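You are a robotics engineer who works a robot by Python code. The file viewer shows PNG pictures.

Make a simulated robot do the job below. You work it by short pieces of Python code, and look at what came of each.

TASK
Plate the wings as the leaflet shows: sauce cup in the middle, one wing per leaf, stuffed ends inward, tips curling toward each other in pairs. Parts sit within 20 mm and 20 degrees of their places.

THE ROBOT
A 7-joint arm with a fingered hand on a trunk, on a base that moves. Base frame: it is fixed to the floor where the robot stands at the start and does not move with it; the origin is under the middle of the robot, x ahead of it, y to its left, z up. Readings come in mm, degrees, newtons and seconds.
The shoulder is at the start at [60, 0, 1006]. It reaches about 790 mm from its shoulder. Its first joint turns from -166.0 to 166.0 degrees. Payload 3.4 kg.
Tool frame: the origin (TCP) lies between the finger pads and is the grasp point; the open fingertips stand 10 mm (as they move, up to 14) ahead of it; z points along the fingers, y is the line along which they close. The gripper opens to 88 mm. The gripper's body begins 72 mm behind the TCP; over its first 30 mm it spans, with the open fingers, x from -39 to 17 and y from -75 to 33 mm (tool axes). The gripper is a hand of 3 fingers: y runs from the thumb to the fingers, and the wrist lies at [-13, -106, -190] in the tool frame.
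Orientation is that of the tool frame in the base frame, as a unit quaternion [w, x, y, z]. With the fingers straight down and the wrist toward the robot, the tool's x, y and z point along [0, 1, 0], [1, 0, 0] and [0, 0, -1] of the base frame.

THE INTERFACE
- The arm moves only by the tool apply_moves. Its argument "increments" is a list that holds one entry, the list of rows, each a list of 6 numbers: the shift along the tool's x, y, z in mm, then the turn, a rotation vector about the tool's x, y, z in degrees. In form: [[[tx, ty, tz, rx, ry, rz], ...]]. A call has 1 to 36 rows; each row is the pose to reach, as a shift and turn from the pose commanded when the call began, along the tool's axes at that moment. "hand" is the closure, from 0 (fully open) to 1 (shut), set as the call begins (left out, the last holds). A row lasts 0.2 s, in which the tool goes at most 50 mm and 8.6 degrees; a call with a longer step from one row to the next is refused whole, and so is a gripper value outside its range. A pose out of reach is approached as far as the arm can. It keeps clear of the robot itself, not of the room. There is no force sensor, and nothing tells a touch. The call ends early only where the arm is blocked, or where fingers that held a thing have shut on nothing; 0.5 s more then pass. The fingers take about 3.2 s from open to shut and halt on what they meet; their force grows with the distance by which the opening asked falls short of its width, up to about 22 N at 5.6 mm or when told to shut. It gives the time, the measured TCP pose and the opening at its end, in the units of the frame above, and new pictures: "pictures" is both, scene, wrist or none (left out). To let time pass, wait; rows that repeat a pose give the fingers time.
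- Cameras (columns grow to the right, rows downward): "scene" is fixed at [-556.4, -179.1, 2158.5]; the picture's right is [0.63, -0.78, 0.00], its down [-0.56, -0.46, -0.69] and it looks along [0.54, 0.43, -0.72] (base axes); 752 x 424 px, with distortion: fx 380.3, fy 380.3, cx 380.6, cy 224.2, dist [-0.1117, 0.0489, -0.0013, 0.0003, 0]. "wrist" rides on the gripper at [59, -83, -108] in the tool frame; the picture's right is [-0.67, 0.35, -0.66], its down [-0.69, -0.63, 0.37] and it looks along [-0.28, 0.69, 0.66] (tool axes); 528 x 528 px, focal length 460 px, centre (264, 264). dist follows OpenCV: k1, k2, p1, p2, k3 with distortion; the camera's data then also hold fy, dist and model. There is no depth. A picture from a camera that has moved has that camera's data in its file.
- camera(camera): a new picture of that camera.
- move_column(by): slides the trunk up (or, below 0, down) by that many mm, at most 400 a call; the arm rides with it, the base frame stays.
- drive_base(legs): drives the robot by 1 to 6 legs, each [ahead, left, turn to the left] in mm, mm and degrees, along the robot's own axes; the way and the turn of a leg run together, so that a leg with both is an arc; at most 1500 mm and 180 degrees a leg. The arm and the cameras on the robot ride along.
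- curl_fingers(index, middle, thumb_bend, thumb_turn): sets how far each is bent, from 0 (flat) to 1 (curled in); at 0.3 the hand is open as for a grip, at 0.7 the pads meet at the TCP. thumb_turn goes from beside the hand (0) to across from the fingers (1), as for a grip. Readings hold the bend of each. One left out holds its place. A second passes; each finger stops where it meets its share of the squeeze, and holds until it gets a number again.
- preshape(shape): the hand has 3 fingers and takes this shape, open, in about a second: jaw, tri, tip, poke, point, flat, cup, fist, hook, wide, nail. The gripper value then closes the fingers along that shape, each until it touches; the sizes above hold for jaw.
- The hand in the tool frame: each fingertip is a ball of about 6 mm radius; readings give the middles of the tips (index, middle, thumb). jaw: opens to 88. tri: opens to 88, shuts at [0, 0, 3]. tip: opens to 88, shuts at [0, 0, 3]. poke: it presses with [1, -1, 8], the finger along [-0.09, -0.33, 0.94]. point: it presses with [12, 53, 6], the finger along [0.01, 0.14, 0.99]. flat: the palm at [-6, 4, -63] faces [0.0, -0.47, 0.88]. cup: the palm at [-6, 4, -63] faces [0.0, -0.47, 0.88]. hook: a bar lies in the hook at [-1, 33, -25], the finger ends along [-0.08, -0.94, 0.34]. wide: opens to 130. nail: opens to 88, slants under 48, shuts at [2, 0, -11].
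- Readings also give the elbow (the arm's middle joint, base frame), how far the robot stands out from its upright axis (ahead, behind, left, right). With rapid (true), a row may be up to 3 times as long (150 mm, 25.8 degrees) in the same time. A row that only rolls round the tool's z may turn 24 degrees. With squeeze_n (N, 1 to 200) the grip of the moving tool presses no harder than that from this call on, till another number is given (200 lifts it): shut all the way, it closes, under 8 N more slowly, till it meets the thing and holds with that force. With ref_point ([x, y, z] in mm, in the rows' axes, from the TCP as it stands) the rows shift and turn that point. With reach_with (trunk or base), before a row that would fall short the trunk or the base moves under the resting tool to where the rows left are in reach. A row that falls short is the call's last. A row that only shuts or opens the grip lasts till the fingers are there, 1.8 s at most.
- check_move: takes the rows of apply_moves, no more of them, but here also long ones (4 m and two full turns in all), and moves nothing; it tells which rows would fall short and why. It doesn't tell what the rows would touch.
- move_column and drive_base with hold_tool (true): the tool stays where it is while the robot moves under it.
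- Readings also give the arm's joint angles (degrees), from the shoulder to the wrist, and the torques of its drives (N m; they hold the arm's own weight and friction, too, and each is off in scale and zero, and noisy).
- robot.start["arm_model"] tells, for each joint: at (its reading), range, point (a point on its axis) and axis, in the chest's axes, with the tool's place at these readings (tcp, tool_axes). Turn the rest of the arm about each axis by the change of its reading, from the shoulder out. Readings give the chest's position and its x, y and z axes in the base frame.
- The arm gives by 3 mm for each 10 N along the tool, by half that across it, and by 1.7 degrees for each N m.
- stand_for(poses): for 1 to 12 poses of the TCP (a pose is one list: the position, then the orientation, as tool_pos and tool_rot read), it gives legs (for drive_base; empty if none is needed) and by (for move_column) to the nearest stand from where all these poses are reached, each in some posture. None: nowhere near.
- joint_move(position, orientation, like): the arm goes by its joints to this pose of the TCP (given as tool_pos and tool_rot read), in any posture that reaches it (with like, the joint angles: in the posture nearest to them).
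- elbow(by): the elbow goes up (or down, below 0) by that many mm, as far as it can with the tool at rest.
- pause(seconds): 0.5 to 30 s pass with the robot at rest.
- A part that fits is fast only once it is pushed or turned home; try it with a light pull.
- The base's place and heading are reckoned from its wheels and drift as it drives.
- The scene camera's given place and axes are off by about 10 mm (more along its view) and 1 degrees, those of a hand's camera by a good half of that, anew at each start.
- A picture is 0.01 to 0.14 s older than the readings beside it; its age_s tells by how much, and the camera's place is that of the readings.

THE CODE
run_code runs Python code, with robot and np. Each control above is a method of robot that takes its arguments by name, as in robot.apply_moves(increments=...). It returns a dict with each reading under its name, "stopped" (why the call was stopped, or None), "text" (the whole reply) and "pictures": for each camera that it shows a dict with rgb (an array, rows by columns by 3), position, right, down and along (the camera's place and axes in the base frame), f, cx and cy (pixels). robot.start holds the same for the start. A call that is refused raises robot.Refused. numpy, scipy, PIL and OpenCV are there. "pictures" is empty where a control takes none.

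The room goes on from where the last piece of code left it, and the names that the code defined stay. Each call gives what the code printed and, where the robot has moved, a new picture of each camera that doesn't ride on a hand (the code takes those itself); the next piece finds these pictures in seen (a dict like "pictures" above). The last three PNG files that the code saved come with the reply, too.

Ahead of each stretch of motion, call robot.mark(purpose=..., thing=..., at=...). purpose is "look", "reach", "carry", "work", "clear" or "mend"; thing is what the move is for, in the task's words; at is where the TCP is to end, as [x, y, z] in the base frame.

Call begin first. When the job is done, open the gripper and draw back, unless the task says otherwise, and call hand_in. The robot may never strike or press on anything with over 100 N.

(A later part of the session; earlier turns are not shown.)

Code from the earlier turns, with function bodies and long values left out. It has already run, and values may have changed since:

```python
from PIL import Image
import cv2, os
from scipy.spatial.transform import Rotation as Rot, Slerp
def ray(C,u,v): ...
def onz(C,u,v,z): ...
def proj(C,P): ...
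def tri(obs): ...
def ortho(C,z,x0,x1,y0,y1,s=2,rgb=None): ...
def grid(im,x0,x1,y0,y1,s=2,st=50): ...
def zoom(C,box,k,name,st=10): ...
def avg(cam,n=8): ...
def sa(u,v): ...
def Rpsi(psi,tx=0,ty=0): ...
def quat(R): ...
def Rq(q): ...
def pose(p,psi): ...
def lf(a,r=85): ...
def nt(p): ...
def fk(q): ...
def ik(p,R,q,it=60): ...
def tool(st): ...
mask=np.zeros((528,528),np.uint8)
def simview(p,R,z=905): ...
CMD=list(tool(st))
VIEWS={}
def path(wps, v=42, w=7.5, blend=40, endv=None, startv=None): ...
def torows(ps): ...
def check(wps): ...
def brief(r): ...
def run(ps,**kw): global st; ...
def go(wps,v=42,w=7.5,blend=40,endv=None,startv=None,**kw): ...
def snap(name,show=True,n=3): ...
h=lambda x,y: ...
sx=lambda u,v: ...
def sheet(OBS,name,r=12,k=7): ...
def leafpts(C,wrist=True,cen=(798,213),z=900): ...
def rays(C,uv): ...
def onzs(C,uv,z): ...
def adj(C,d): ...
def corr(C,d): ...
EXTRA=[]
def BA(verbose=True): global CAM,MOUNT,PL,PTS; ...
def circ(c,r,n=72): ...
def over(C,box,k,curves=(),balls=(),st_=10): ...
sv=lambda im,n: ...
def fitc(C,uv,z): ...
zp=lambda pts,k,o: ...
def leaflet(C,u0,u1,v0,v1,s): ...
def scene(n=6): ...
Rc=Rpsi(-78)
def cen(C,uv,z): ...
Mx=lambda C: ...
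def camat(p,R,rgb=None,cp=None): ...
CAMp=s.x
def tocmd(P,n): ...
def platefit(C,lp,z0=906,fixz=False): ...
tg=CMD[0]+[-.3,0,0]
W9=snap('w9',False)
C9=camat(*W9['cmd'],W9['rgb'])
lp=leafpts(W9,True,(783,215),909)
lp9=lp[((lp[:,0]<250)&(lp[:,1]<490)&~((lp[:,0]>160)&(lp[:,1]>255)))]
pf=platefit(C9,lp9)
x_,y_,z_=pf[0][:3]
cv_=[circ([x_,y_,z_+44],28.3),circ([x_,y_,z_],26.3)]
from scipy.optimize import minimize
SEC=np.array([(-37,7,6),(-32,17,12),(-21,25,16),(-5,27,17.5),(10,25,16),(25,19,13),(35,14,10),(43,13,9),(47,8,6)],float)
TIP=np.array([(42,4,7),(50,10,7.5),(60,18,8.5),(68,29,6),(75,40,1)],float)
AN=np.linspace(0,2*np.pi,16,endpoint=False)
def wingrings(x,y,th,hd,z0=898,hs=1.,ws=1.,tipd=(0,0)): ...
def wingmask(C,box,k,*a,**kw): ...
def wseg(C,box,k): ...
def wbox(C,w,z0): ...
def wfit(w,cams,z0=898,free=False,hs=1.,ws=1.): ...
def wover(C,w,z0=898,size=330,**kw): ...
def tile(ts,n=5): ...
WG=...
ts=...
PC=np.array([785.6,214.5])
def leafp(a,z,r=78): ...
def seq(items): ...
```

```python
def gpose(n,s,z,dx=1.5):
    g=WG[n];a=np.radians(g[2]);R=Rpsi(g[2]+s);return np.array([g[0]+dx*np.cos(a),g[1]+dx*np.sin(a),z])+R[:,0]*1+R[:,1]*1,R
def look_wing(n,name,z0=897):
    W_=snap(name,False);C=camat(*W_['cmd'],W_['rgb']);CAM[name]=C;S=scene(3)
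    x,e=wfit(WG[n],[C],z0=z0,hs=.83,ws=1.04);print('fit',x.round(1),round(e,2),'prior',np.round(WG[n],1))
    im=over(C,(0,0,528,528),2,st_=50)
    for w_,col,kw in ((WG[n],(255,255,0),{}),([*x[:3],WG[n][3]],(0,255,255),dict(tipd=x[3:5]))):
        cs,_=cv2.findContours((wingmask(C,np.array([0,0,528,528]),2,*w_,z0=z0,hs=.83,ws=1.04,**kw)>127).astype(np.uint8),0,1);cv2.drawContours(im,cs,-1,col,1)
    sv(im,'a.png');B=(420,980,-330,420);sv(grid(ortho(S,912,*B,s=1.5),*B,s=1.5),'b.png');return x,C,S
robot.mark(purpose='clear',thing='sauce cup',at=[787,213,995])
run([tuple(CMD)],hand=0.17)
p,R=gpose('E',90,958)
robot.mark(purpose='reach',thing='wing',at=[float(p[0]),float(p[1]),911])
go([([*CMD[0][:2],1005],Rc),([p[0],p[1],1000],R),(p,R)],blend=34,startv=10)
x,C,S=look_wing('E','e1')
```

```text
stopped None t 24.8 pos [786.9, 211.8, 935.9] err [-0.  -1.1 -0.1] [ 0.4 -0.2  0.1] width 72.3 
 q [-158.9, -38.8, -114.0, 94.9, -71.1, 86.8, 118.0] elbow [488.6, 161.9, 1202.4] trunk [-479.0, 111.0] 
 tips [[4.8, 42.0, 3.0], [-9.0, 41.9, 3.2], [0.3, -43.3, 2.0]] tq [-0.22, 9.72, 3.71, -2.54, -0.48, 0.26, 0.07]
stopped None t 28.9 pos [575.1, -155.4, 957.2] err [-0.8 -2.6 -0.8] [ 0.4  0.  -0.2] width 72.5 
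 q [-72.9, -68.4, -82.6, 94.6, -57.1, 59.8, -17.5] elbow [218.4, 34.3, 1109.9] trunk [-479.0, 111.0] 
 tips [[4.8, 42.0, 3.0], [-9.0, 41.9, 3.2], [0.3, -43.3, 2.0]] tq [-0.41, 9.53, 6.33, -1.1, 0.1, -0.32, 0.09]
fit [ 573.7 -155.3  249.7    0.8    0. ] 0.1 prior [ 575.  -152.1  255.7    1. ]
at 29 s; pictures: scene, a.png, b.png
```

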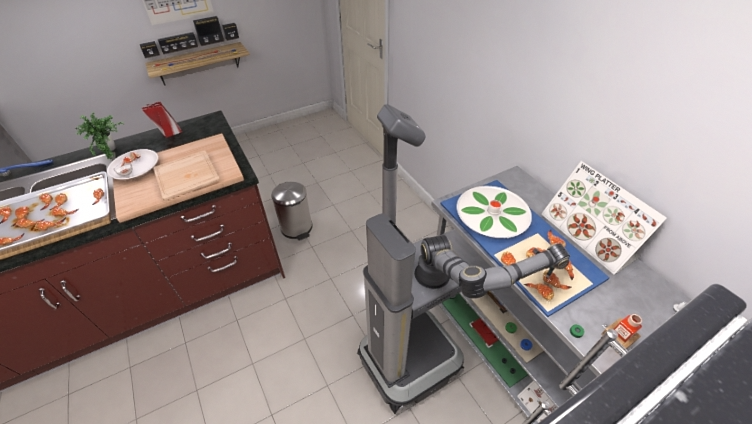

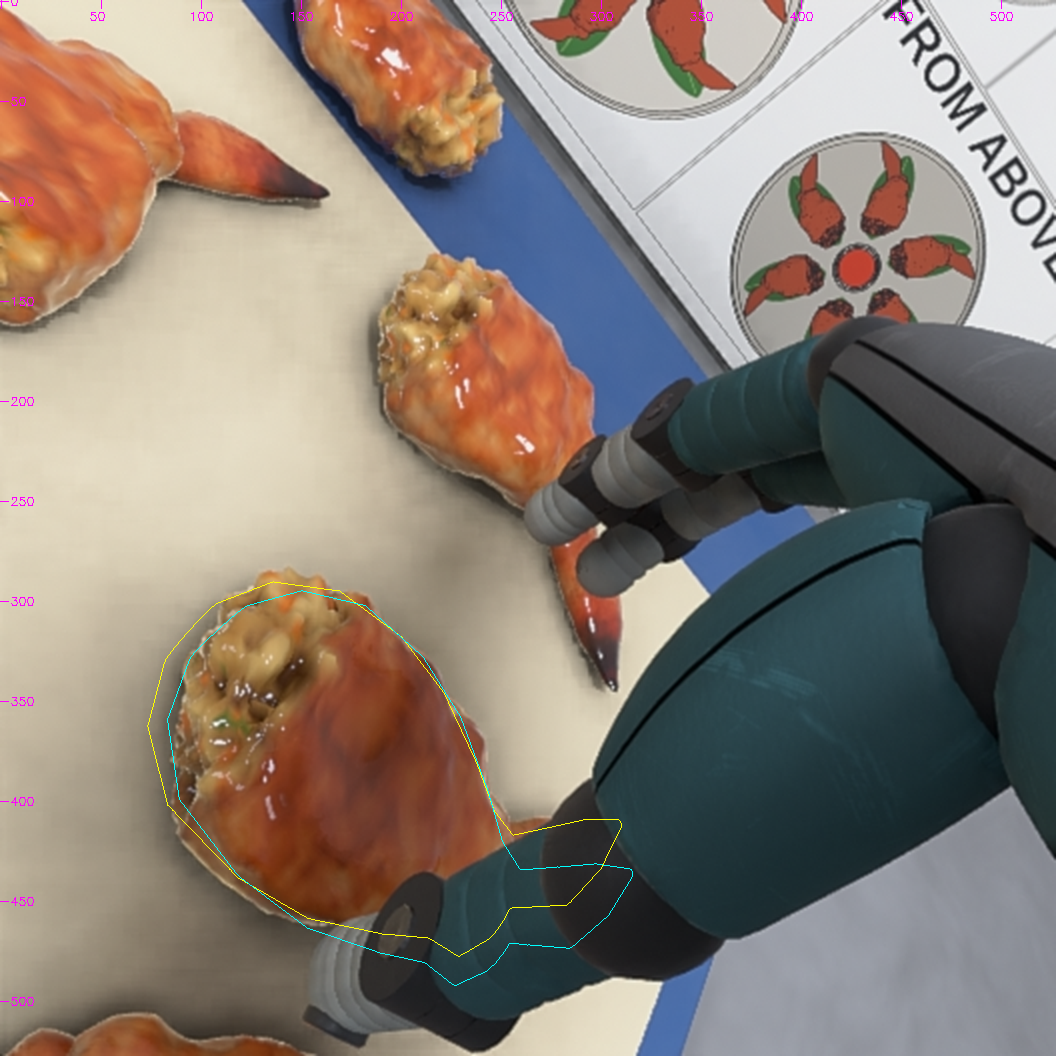

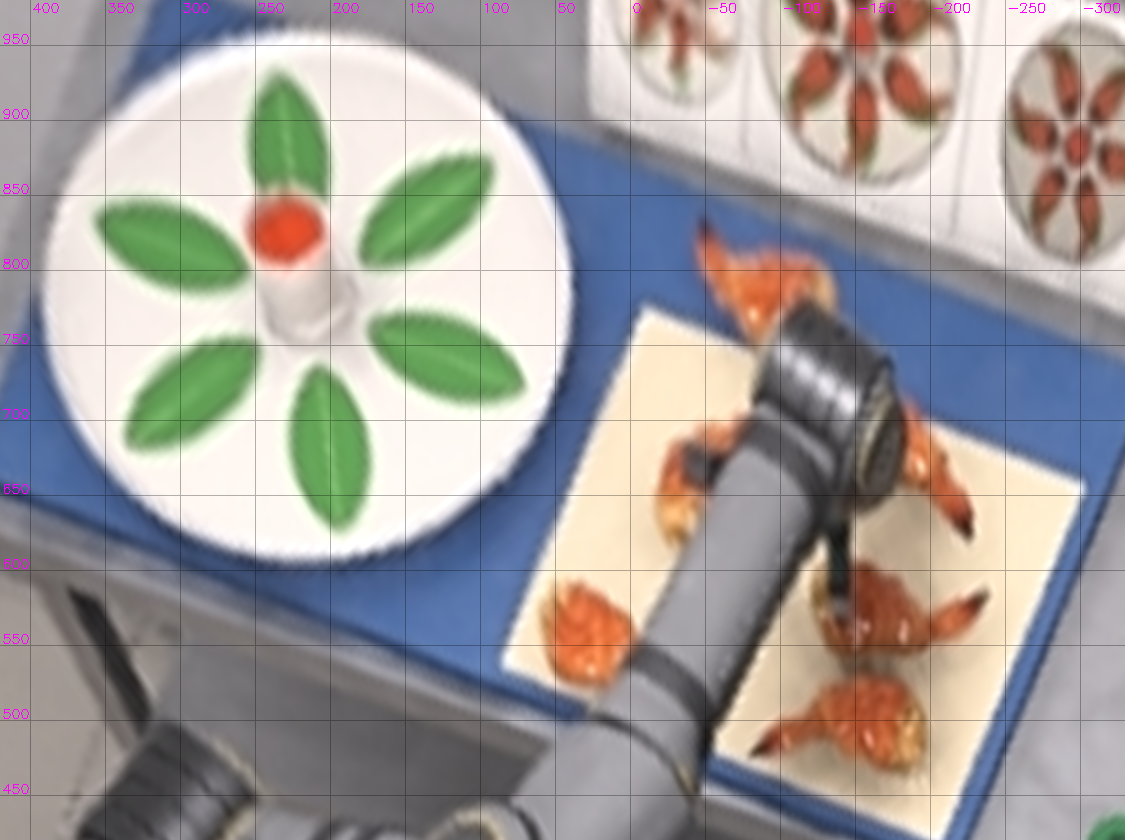

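```python
WG['E'][:3]=[574.5,-155,255]
p,R=gpose('E',90,912)
go([(p,R)],v=18,endv=6)
run([(p,R)],hand=1,squeeze_n=10)
snap('e2')
robot.mark(purpose='carry',thing='wing',at=list(map(float,leafp(248,921))))
go([(p+[0,0,45],R)],v=20,startv=8,endv=14)
snap('e3')
```

```text
stopped None t 30.1 pos [575.5, -156.3, 911.1] err [ 0.2 -0.6 -0.9] [0.4 0.  0. ] width 72.3 
 q [-72.4, -68.1, -89.8, 98.1, -56.9, 51.8, -18.7] elbow [214.6, 37.8, 1103.5] trunk [-479.0, 111.0] 
 tips [[4.8, 42.0, 3.0], [-9.0, 41.9, 3.2], [-0.6, -42.4, 1.7]] tq [0.14, 9.14, 5.92, -1.1, 0.02, -0.4, 0.01]
stopped None t 32.1 pos [575.3, -156.3, 911.1] err [-0.  -0.6 -0.9] [0.4 0.  0. ] width 47.8 
 q [-72.4, -68.1, -89.8, 98.1, -56.9, 51.8, -18.7] elbow [215.8, 36.5, 1103.7] trunk [-479.0, 111.0] 
 tips [[4.2, 28.9, 3.1], [-9.1, 28.5, 4.0], [0.3, -31.7, 2.9]] tq [-0.17, 9.9, 6.23, -1.06, 0.03, -0.37, 0.07]
stopped None t 33.2 pos [575.4, -156.6, 955.4] err [ 0.1 -0.9 -1.6] [0.4 0.  0. ] width 47.0 
 q [-72.6, -65.1, -85.6, 94.5, -53.1, 56.9, -19.2] elbow [220.4, 42.9, 1119.8] trunk [-479.0, 111.0] 
 tips [[4.8, 28.3, 2.2], [-8.6, 27.7, 2.9], [-1.6, -32.0, 2.3]] tq [-0.46, 9.94, 6.71, -1.43, 0.12, -0.37, 0.03]
at 33 s; pictures: scene, e2.png, e3.png
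```

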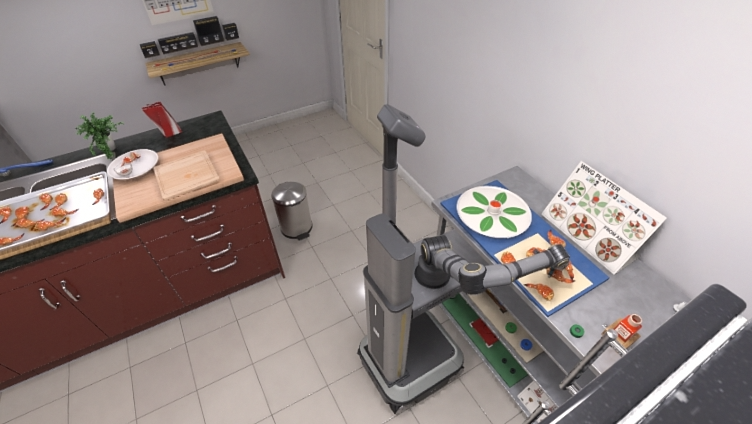

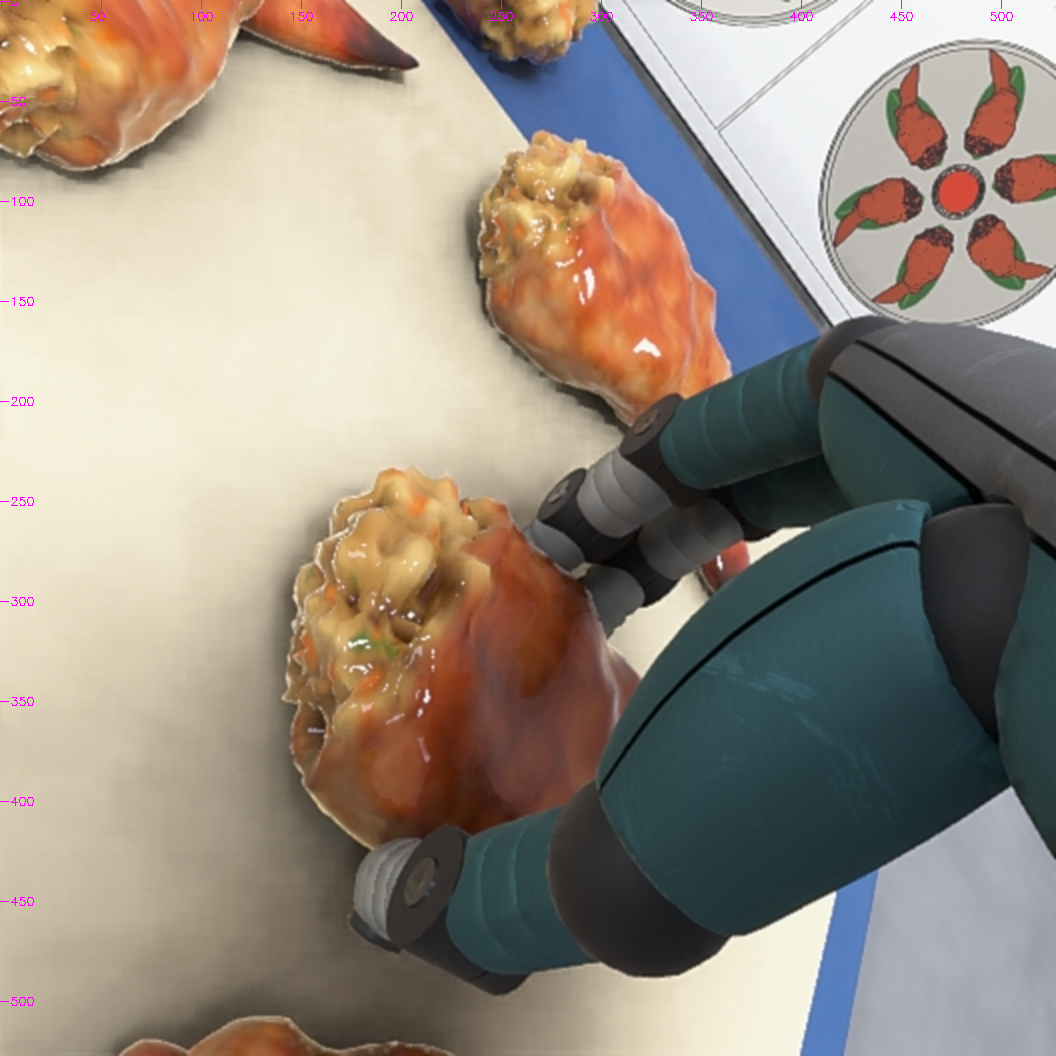

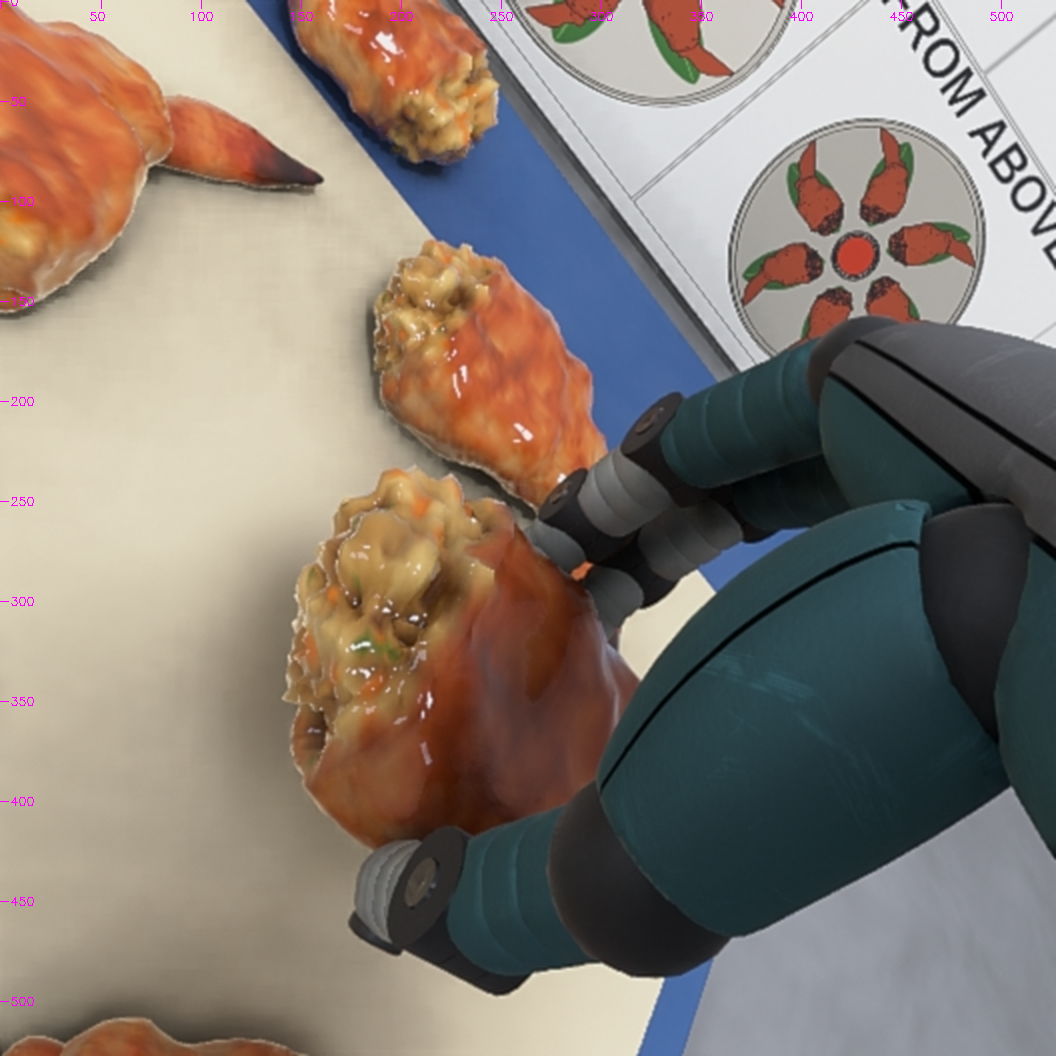

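```python
def inhand(n,name,zg=912,fit=True):
    W_=VIEWS[name];C=camat(*W_['cmd'],W_['rgb']);m=mask.copy();cv2.fillPoly(m,[np.array([(350,850),(380,830),(460,820),(600,780),(520,1000),(350,950)])//2],255);C['mask']=m
    S=scene(4);z0=897+CMD[0][2]-zg;x,e=wfit(WG[n],[C],z0=z0,hs=.83,ws=1.04);print('fit',x.round(1),round(e,2),'prior',np.round(WG[n],1))
    w2=[*x[:3],WG[n][3]]
    sv(tile([wover(c_,w_,z0=z0,size=480,hs=.83,ws=1.04) for w_ in (WG[n],w2) for c_ in (C,S)],2),'h.png');return x,C,S
x,C,S=inhand('E','e3')
```

```text
fit [ 5.732e+02 -1.554e+02  2.481e+02  1.000e-01 -1.000e-01] 0.13 prior [ 574.5 -155.   255.     1. ]
at 33 s; pictures: h.png
```

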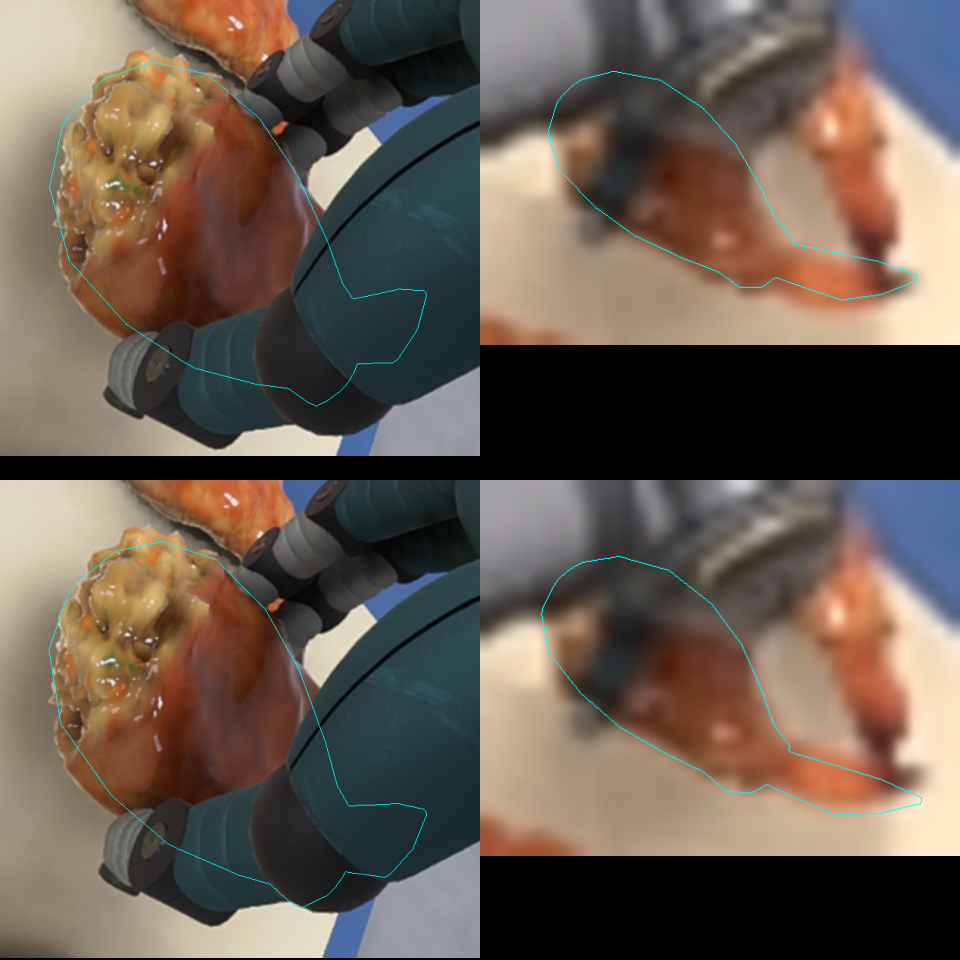

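```python
def placepose(n,a,z,r=78,ref=None):
    p0,R0=ref or CMD;g=WG[n];Rz=Rot.from_euler('z',a-g[2],degrees=True).as_matrix()
    p=leafp(a,0,r)+Rz@(p0-[g[0],g[1],0]);p[2]=z;return p,Rz@R0
def show_target(name,a,hd,r=80):
    W_=snap(name,False);C=camat(*W_['cmd'],W_['rgb']);im=over(C,(0,0,528,528),2,[circ([*PC,950.5],28.3),circ([*PC,906.5],33)],st_=50)
    cs,_=cv2.findContours((wingmask(C,np.array([0,0,528,528]),2,*leafp(a,0,r)[:2],a,hd,z0=906.5,hs=.83,ws=1.04)>127).astype(np.uint8),0,1);cv2.drawContours(im,cs,-1,(0,255,255),1);sv(im,'a.png')
    return C,plateview()
TG={248:1,308:-1,8:1,68:-1,128:1,188:-1}
def plateview(name='p.png'):
    S=scene(5);box=np.array([450,180,540,244]);k=12;im=over(S,tuple(int(v) for v in box),k)
    for a,hd in TG.items():
        cs,_=cv2.findContours((wingmask(S,box,k,*leafp(a,0,80)[:2],a,hd,z0=906.5,hs=.83,ws=1.04)>127).astype(np.uint8),0,1);cv2.drawContours(im,cs,-1,(0,160,255),1)
    sv(im,name);return S
WG['E'][:3]=[574,-155.2,254]
p,R=placepose('E',248,919.5)
wp=[([*(CMD[0][:2]+[8,15]),972],CMD[1]),([p[0],p[1],972],R),(p,R)];print(check(wp))
robot.mark(purpose='carry',thing='wing',at=list(map(float,p)))
go(wp,v=36,blend=28,endv=4)
C,S=show_target('e4',248,1)
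```

```text
every row is in reach
fingertips at the last pose, as now bent (base frame): [[786.0, 136.0, 917.0], [781.0, 123.0, 916.0], [728.0, 152.0, 917.0]]
stopped None t 36.4 pos [758.5, 141.4, 920.8] err [ 0.8 -0.1  1.3] [0.1 0.1 0.1] width 46.1 
 q [-112.7, -20.8, -100.6, 120.1, -57.5, 28.4, 51.2] elbow [374.4, 153.6, 1248.5] trunk [-479.0, 111.0] 
 tips [[4.8, 28.3, 2.2], [-8.6, 27.7, 2.9], [0.1, -31.5, 2.0]] tq [-0.9, 4.65, 1.88, -2.56, -0.21, 0.0, 0.08]
at 36 s; pictures: scene, a.png, p.png
```

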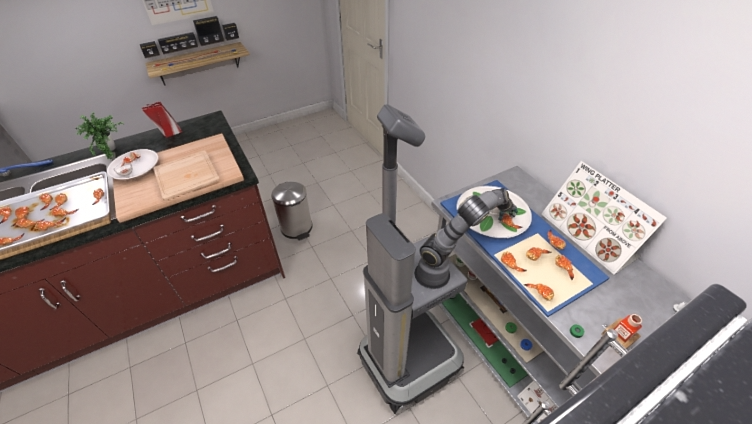

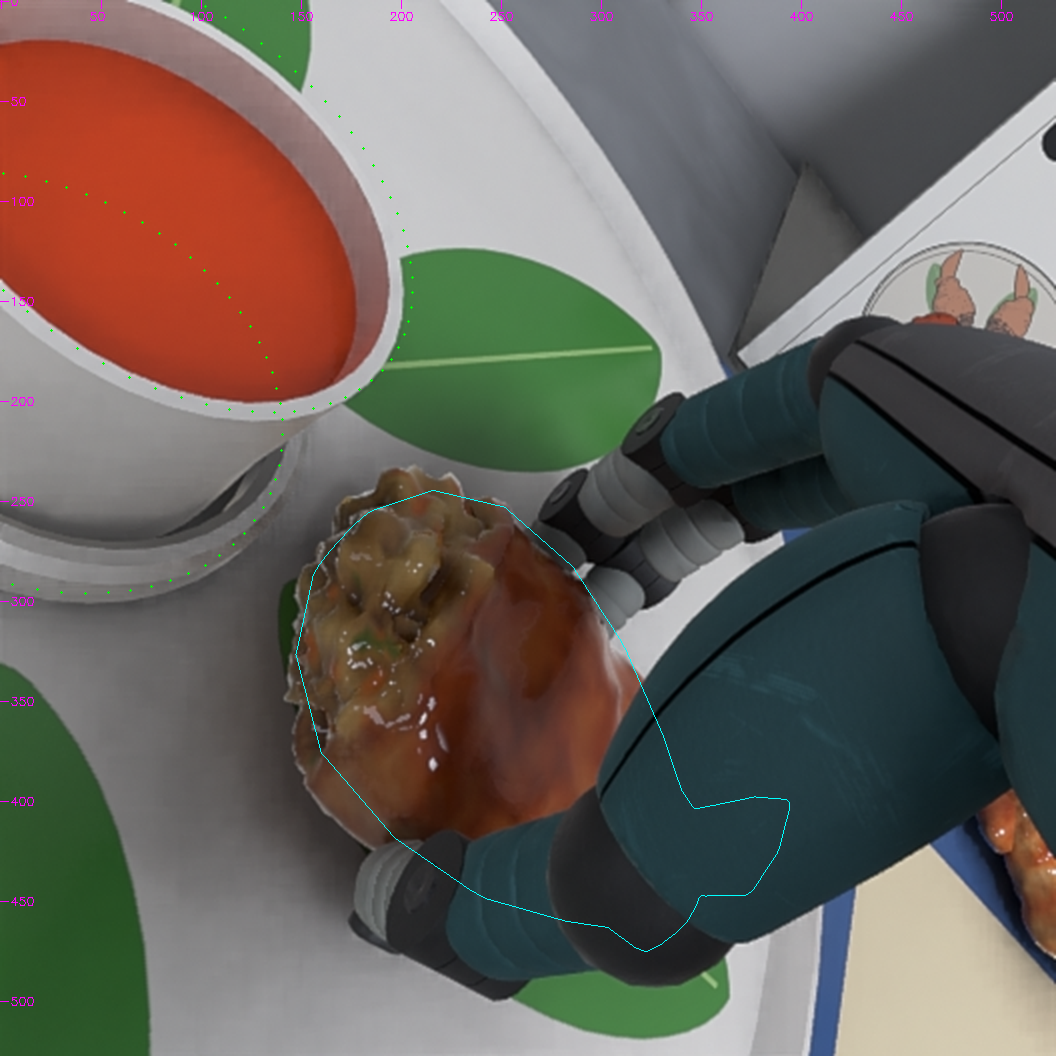

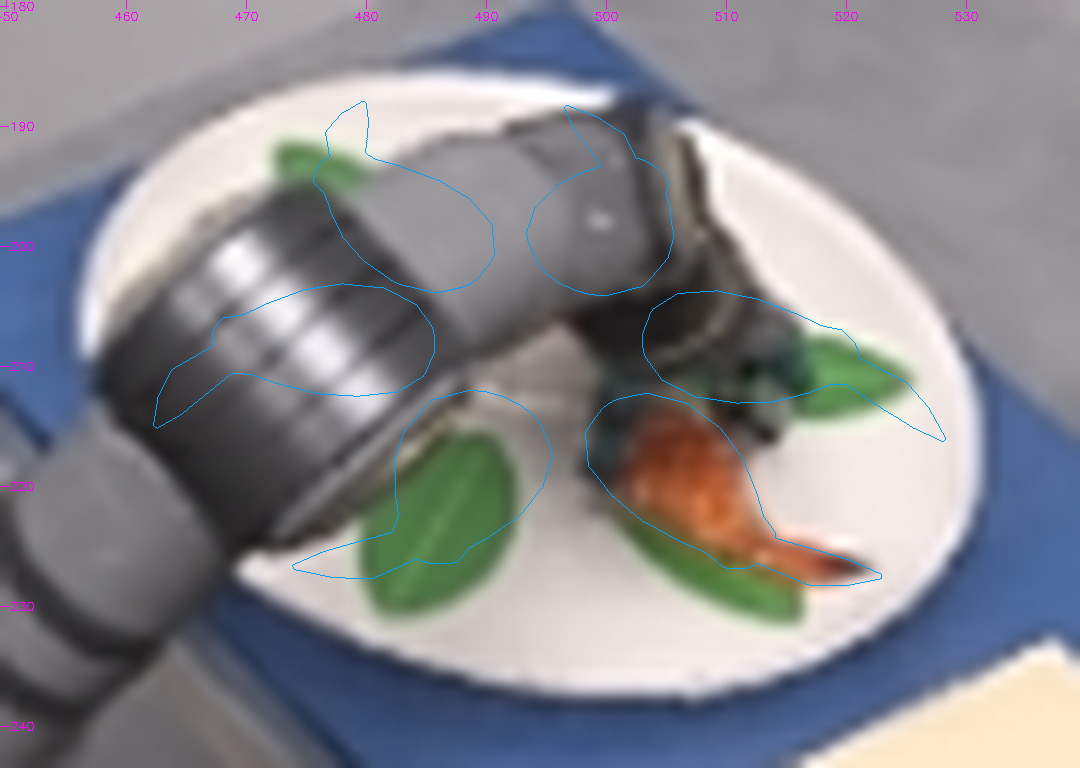

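```python
def release_and_reach(n,s,zt=985,hand=0.2,ph=0.15,zp=958):
    p,R=gpose(n,s,zp)
    wp=[([*CMD[0][:2],zt],CMD[1]),([p[0],p[1],zt],R),(p,R)];t=check(wp+[gpose(n,s,912)]);print(t)
    if 'every row' not in t: return False
    robot.mark(purpose='clear',thing='wing',at=[float(CMD[0][0]),float(CMD[0][1]),zt])
    run([tuple(CMD)],hand=hand)
    robot.mark(purpose='reach',thing='wing',at=[float(p[0]),float(p[1]),912])
    go(wp,blend=30,startv=10,hand=ph);return True
if release_and_reach('B',90,hand=.16,ph=.16): x,C,S=look_wing('B','b1');plateview()
```

```text
every row is in reach
fingertips at the last pose, as now bent (base frame): [[658.0, -17.0, 908.0], [671.0, -21.0, 908.0], [648.0, -77.0, 909.0]]
stopped None t 37.8 pos [758.1, 140.7, 919.3] err [ 0.4 -0.8 -0.2] [-0.1  0.1  0.1] width 73.5 
 q [-112.7, -20.8, -100.7, 120.2, -57.6, 28.3, 51.3] elbow [374.4, 153.6, 1248.5] trunk [-479.0, 111.0] 
 tips [[5.1, 42.9, 2.9], [-9.1, 43.2, 2.8], [-0.7, -44.5, 2.0]] tq [-0.33, 4.67, 2.24, -3.45, -0.19, -0.26, 0.07]
stopped None t 41.9 pos [654.9, -46.4, 957.2] err [-0.1 -1.3 -0.8] [ 0.4  0.1 -0.1] width 73.6 
 q [-112.0, -68.3, -94.8, 61.5, -31.4, 102.0, -95.1] elbow [379.1, 8.3, 1102.3] trunk [-479.0, 111.0] 
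 tips [[5.1, 42.9, 2.9], [-9.1, 43.2, 2.8], [-0.7, -44.5, 2.0]] tq [-0.52, 12.12, 5.41, -0.72, 0.3, 0.14, 0.07]
fit [ 6.547e+02 -4.910e+01  3.450e+02 -1.400e+00  6.000e-01] 0.05 prior [654.3 -45.9 345.6  -1. ]
at 42 s; pictures: scene, a.png, b.png, p.png
```

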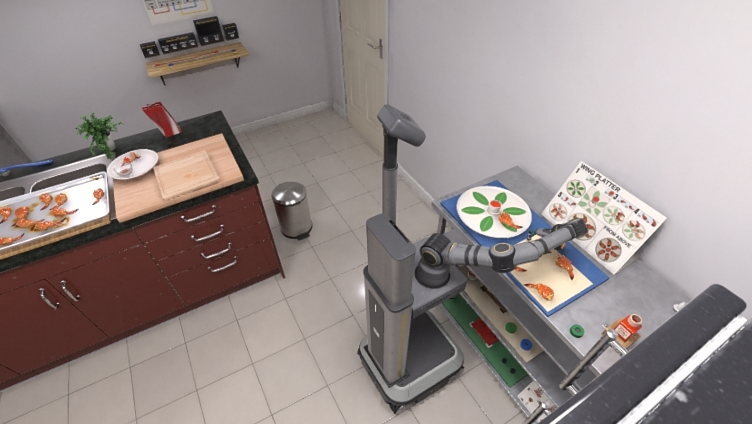

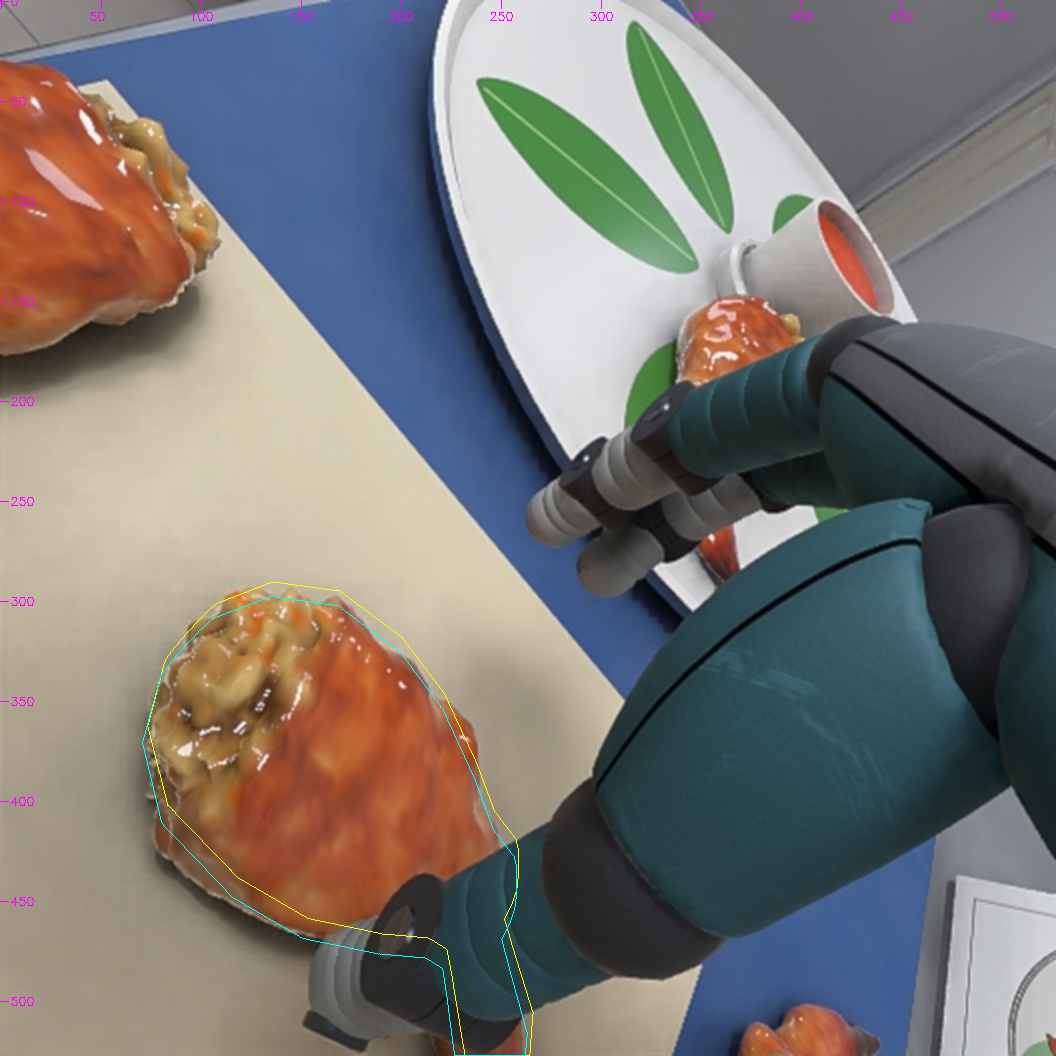

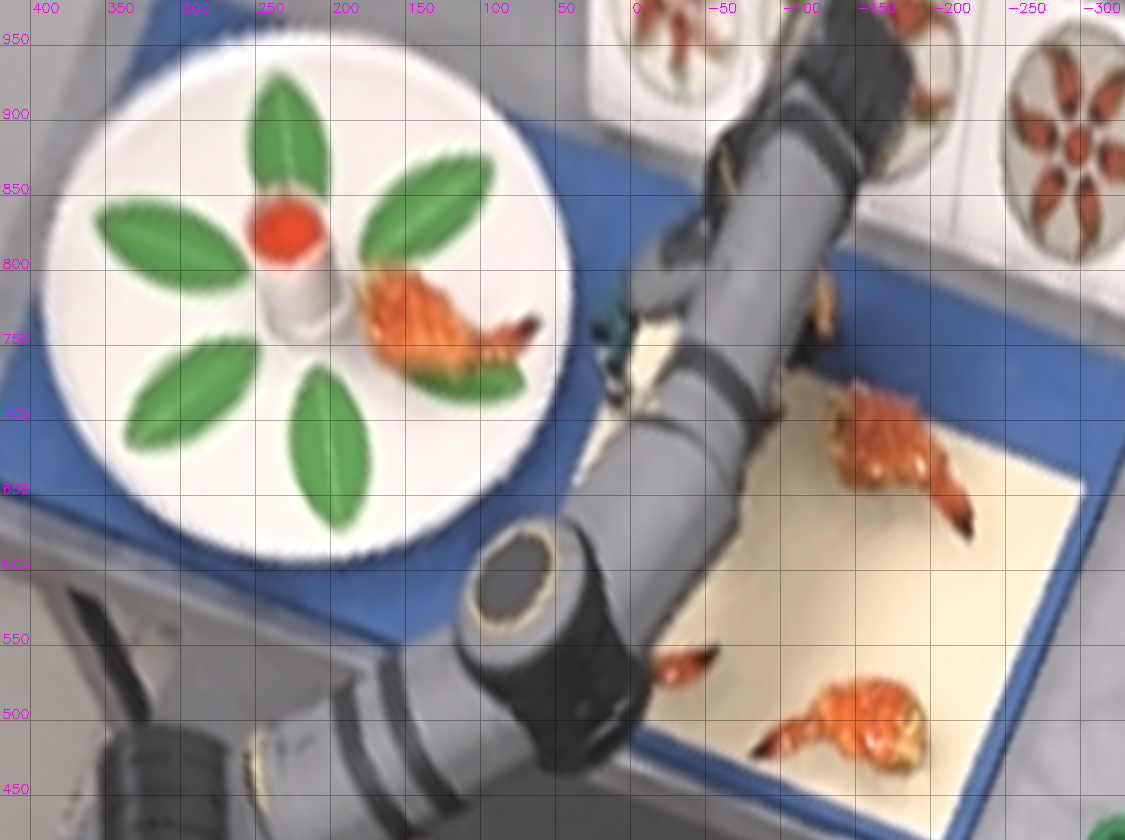

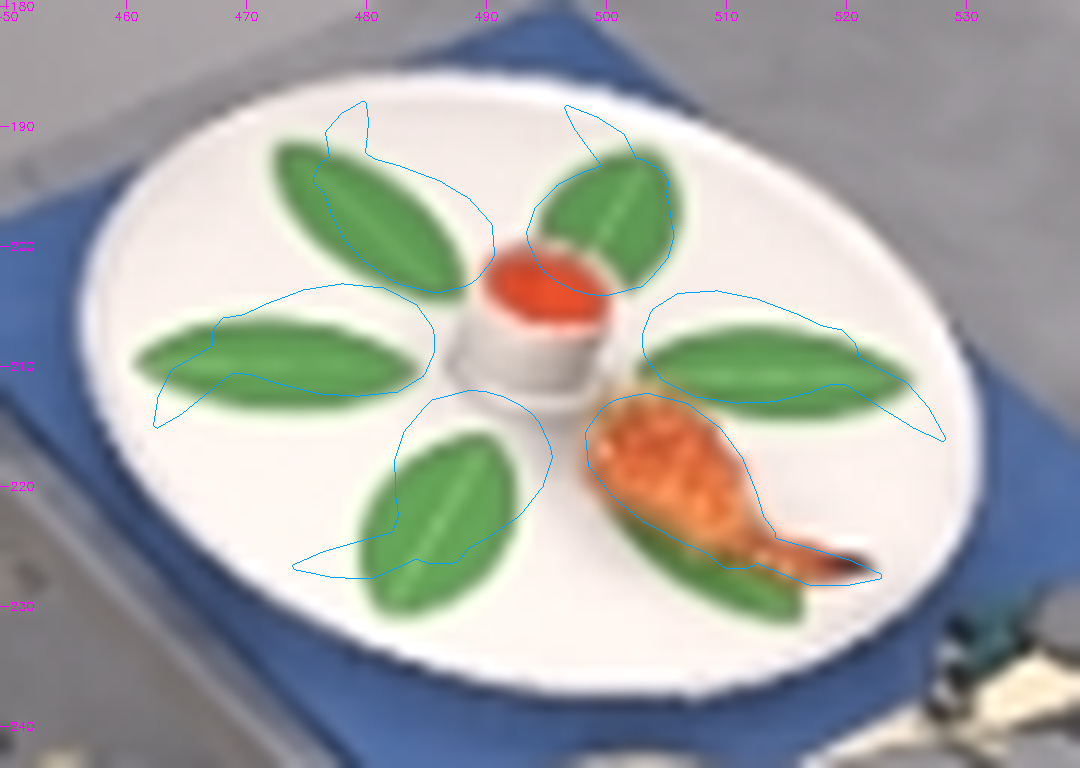

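```python
def grip(n,s,name,z=912):
    p,R=gpose(n,s,z);go([(p,R)],v=18,endv=6);run([(p,R)],hand=1,squeeze_n=10);snap(name);return inhand(n,name,z)
WG['B'][:3]=[654.7,-49,345.6]
x,C,S=grip('B',90,'b2')
```

```text
stopped None t 43.1 pos [656.2, -48.8, 912.3] err [ 0.8 -0.6  0.3] [ 0.4  0.2 -0.1] width 73.6 
 q [-111.0, -69.6, -100.5, 65.4, -30.5, 96.1, -98.8] elbow [375.7, 5.0, 1093.0] trunk [-479.0, 111.0] 
 tips [[5.1, 42.9, 2.9], [-9.1, 43.2, 2.8], [-0.7, -44.5, 2.0]] tq [0.39, 12.36, 5.03, -1.06, 0.32, 0.15, 0.08]
stopped None t 44.8 pos [656.7, -48.4, 912.0] err [ 1.3 -0.2  0. ] [ 0.4  0.1 -0.1] width 47.2 
 q [-111.0, -69.6, -100.5, 65.5, -30.5, 96.0, -98.7] elbow [375.7, 5.0, 1093.0] trunk [-479.0, 111.0] 
 tips [[5.1, 30.1, 3.1], [-10.6, 30.7, 2.9], [-0.6, -30.4, 1.9]] tq [-0.38, 12.7, 5.28, -0.74, 0.39, 0.18, 0.11]
fit [ 6.541e+02 -4.990e+01  3.406e+02 -3.000e-01 -2.000e-01] 0.04 prior [654.7 -49.  345.6  -1. ]
at 45 s; pictures: scene, b2.png, h.png
```

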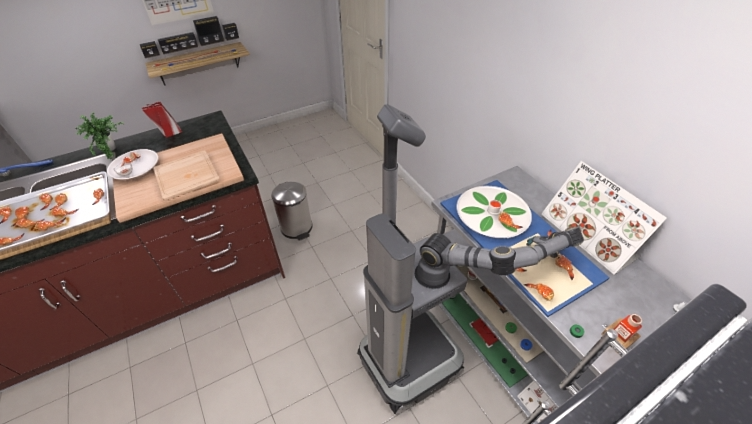

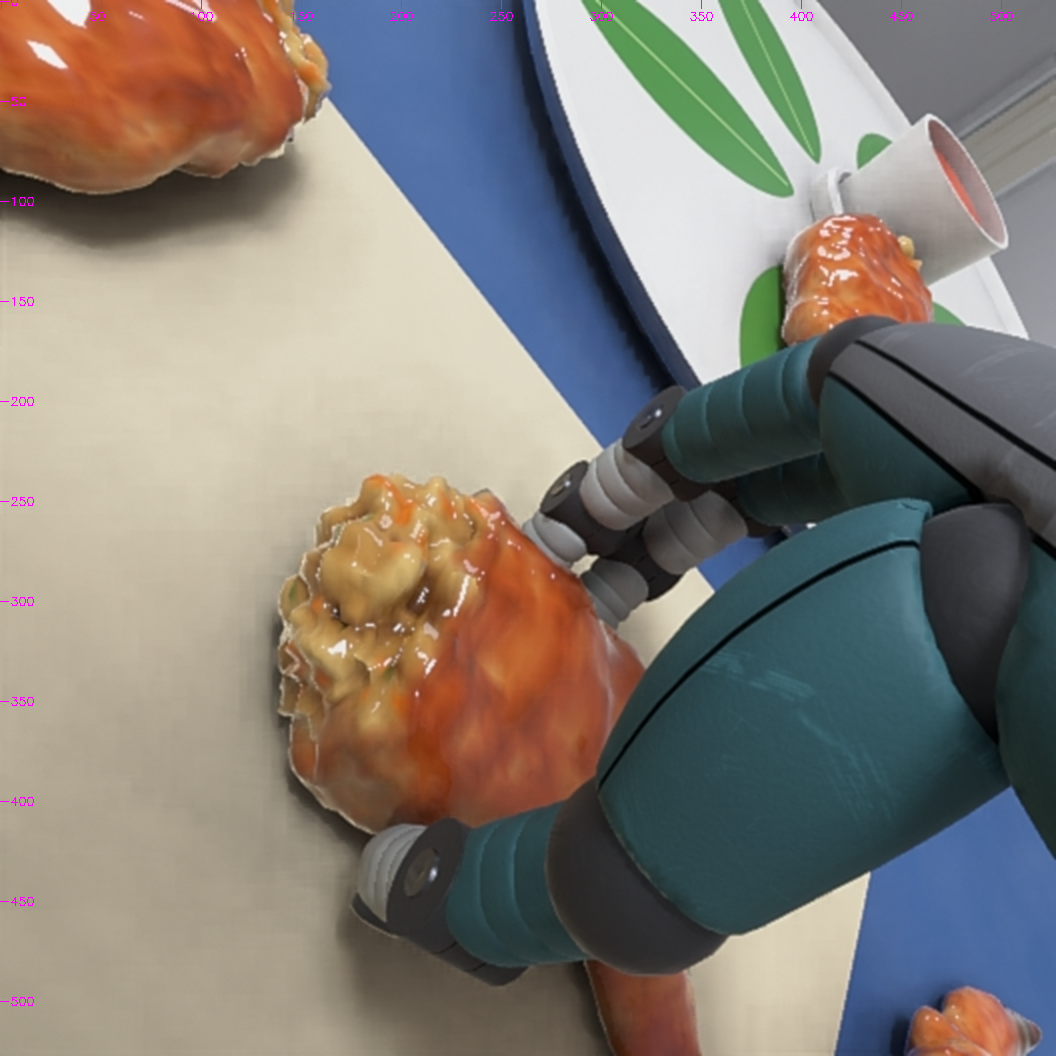

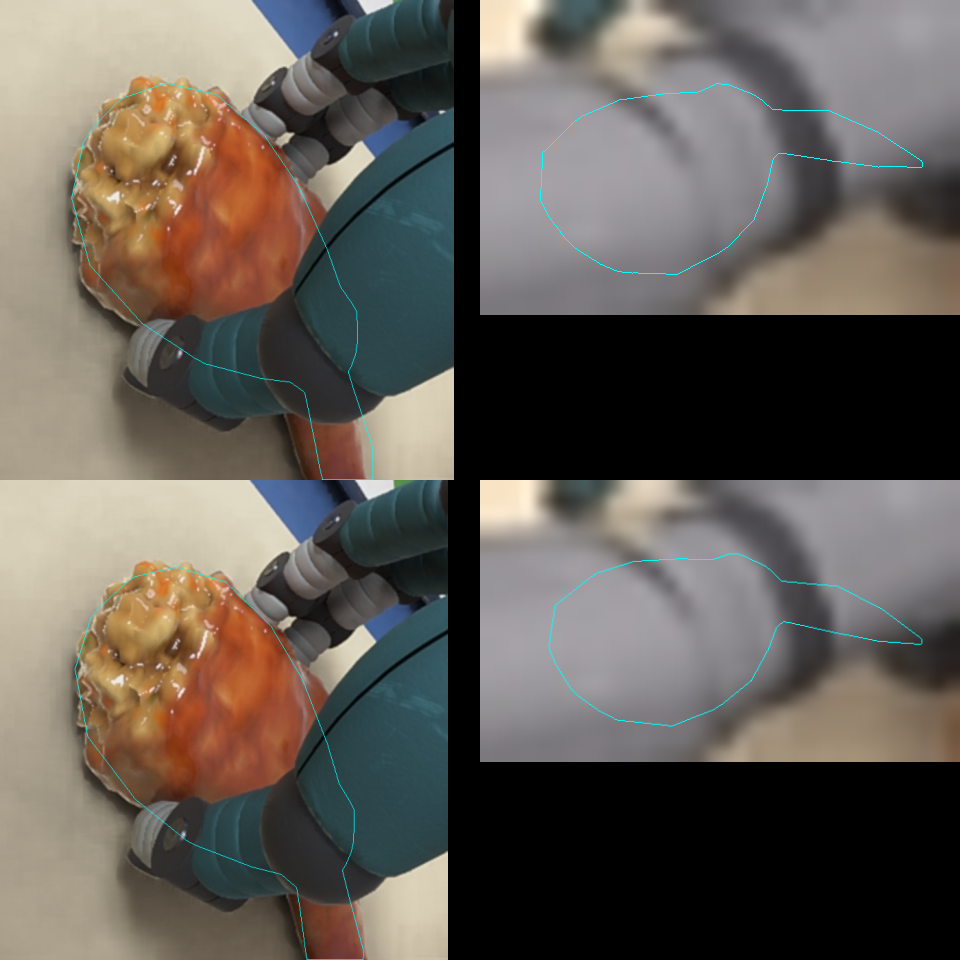

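```python
def carry(n,a,name,zc=975,z=920,r=79.5,via=()):
    p,R=placepose(n,a,z,r)
    wp=[([*CMD[0][:2],zc],CMD[1]),*via,([p[0],p[1],zc],R),(p,R)];t=check(wp);print(t)
    if 'every row' not in t: return
    robot.mark(purpose='carry',thing='wing',at=list(map(float,p)))
    go(wp,v=36,blend=26,endv=4,startv=8)
    return show_target(name,a,TG[a])
WG['B'][:3]=[654.2,-49.8,342]
_=carry('B',308,'b3')
```

```text
every row is in reach
fingertips at the last pose, as now bent (base frame): [[856.0, 176.0, 917.0], [866.0, 165.0, 917.0], [814.0, 132.0, 918.0]]
stopped None t 48.1 pos [837.0, 152.4, 921.1] err [ 0.5 -0.1  1.1] [0.3 0.  0.1] width 46.4 
 q [-133.7, -56.8, -107.3, 81.0, -27.9, 52.0, -45.6] elbow [458.8, 63.2, 1141.0] trunk [-479.0, 111.0] 
 tips [[5.1, 30.1, 3.1], [-10.6, 30.7, 2.9], [-0.6, -30.4, 1.9]] tq [0.14, 11.31, 4.92, -1.58, 0.16, -0.11, 0.07]
at 48 s; pictures: scene, a.png, p.png
```

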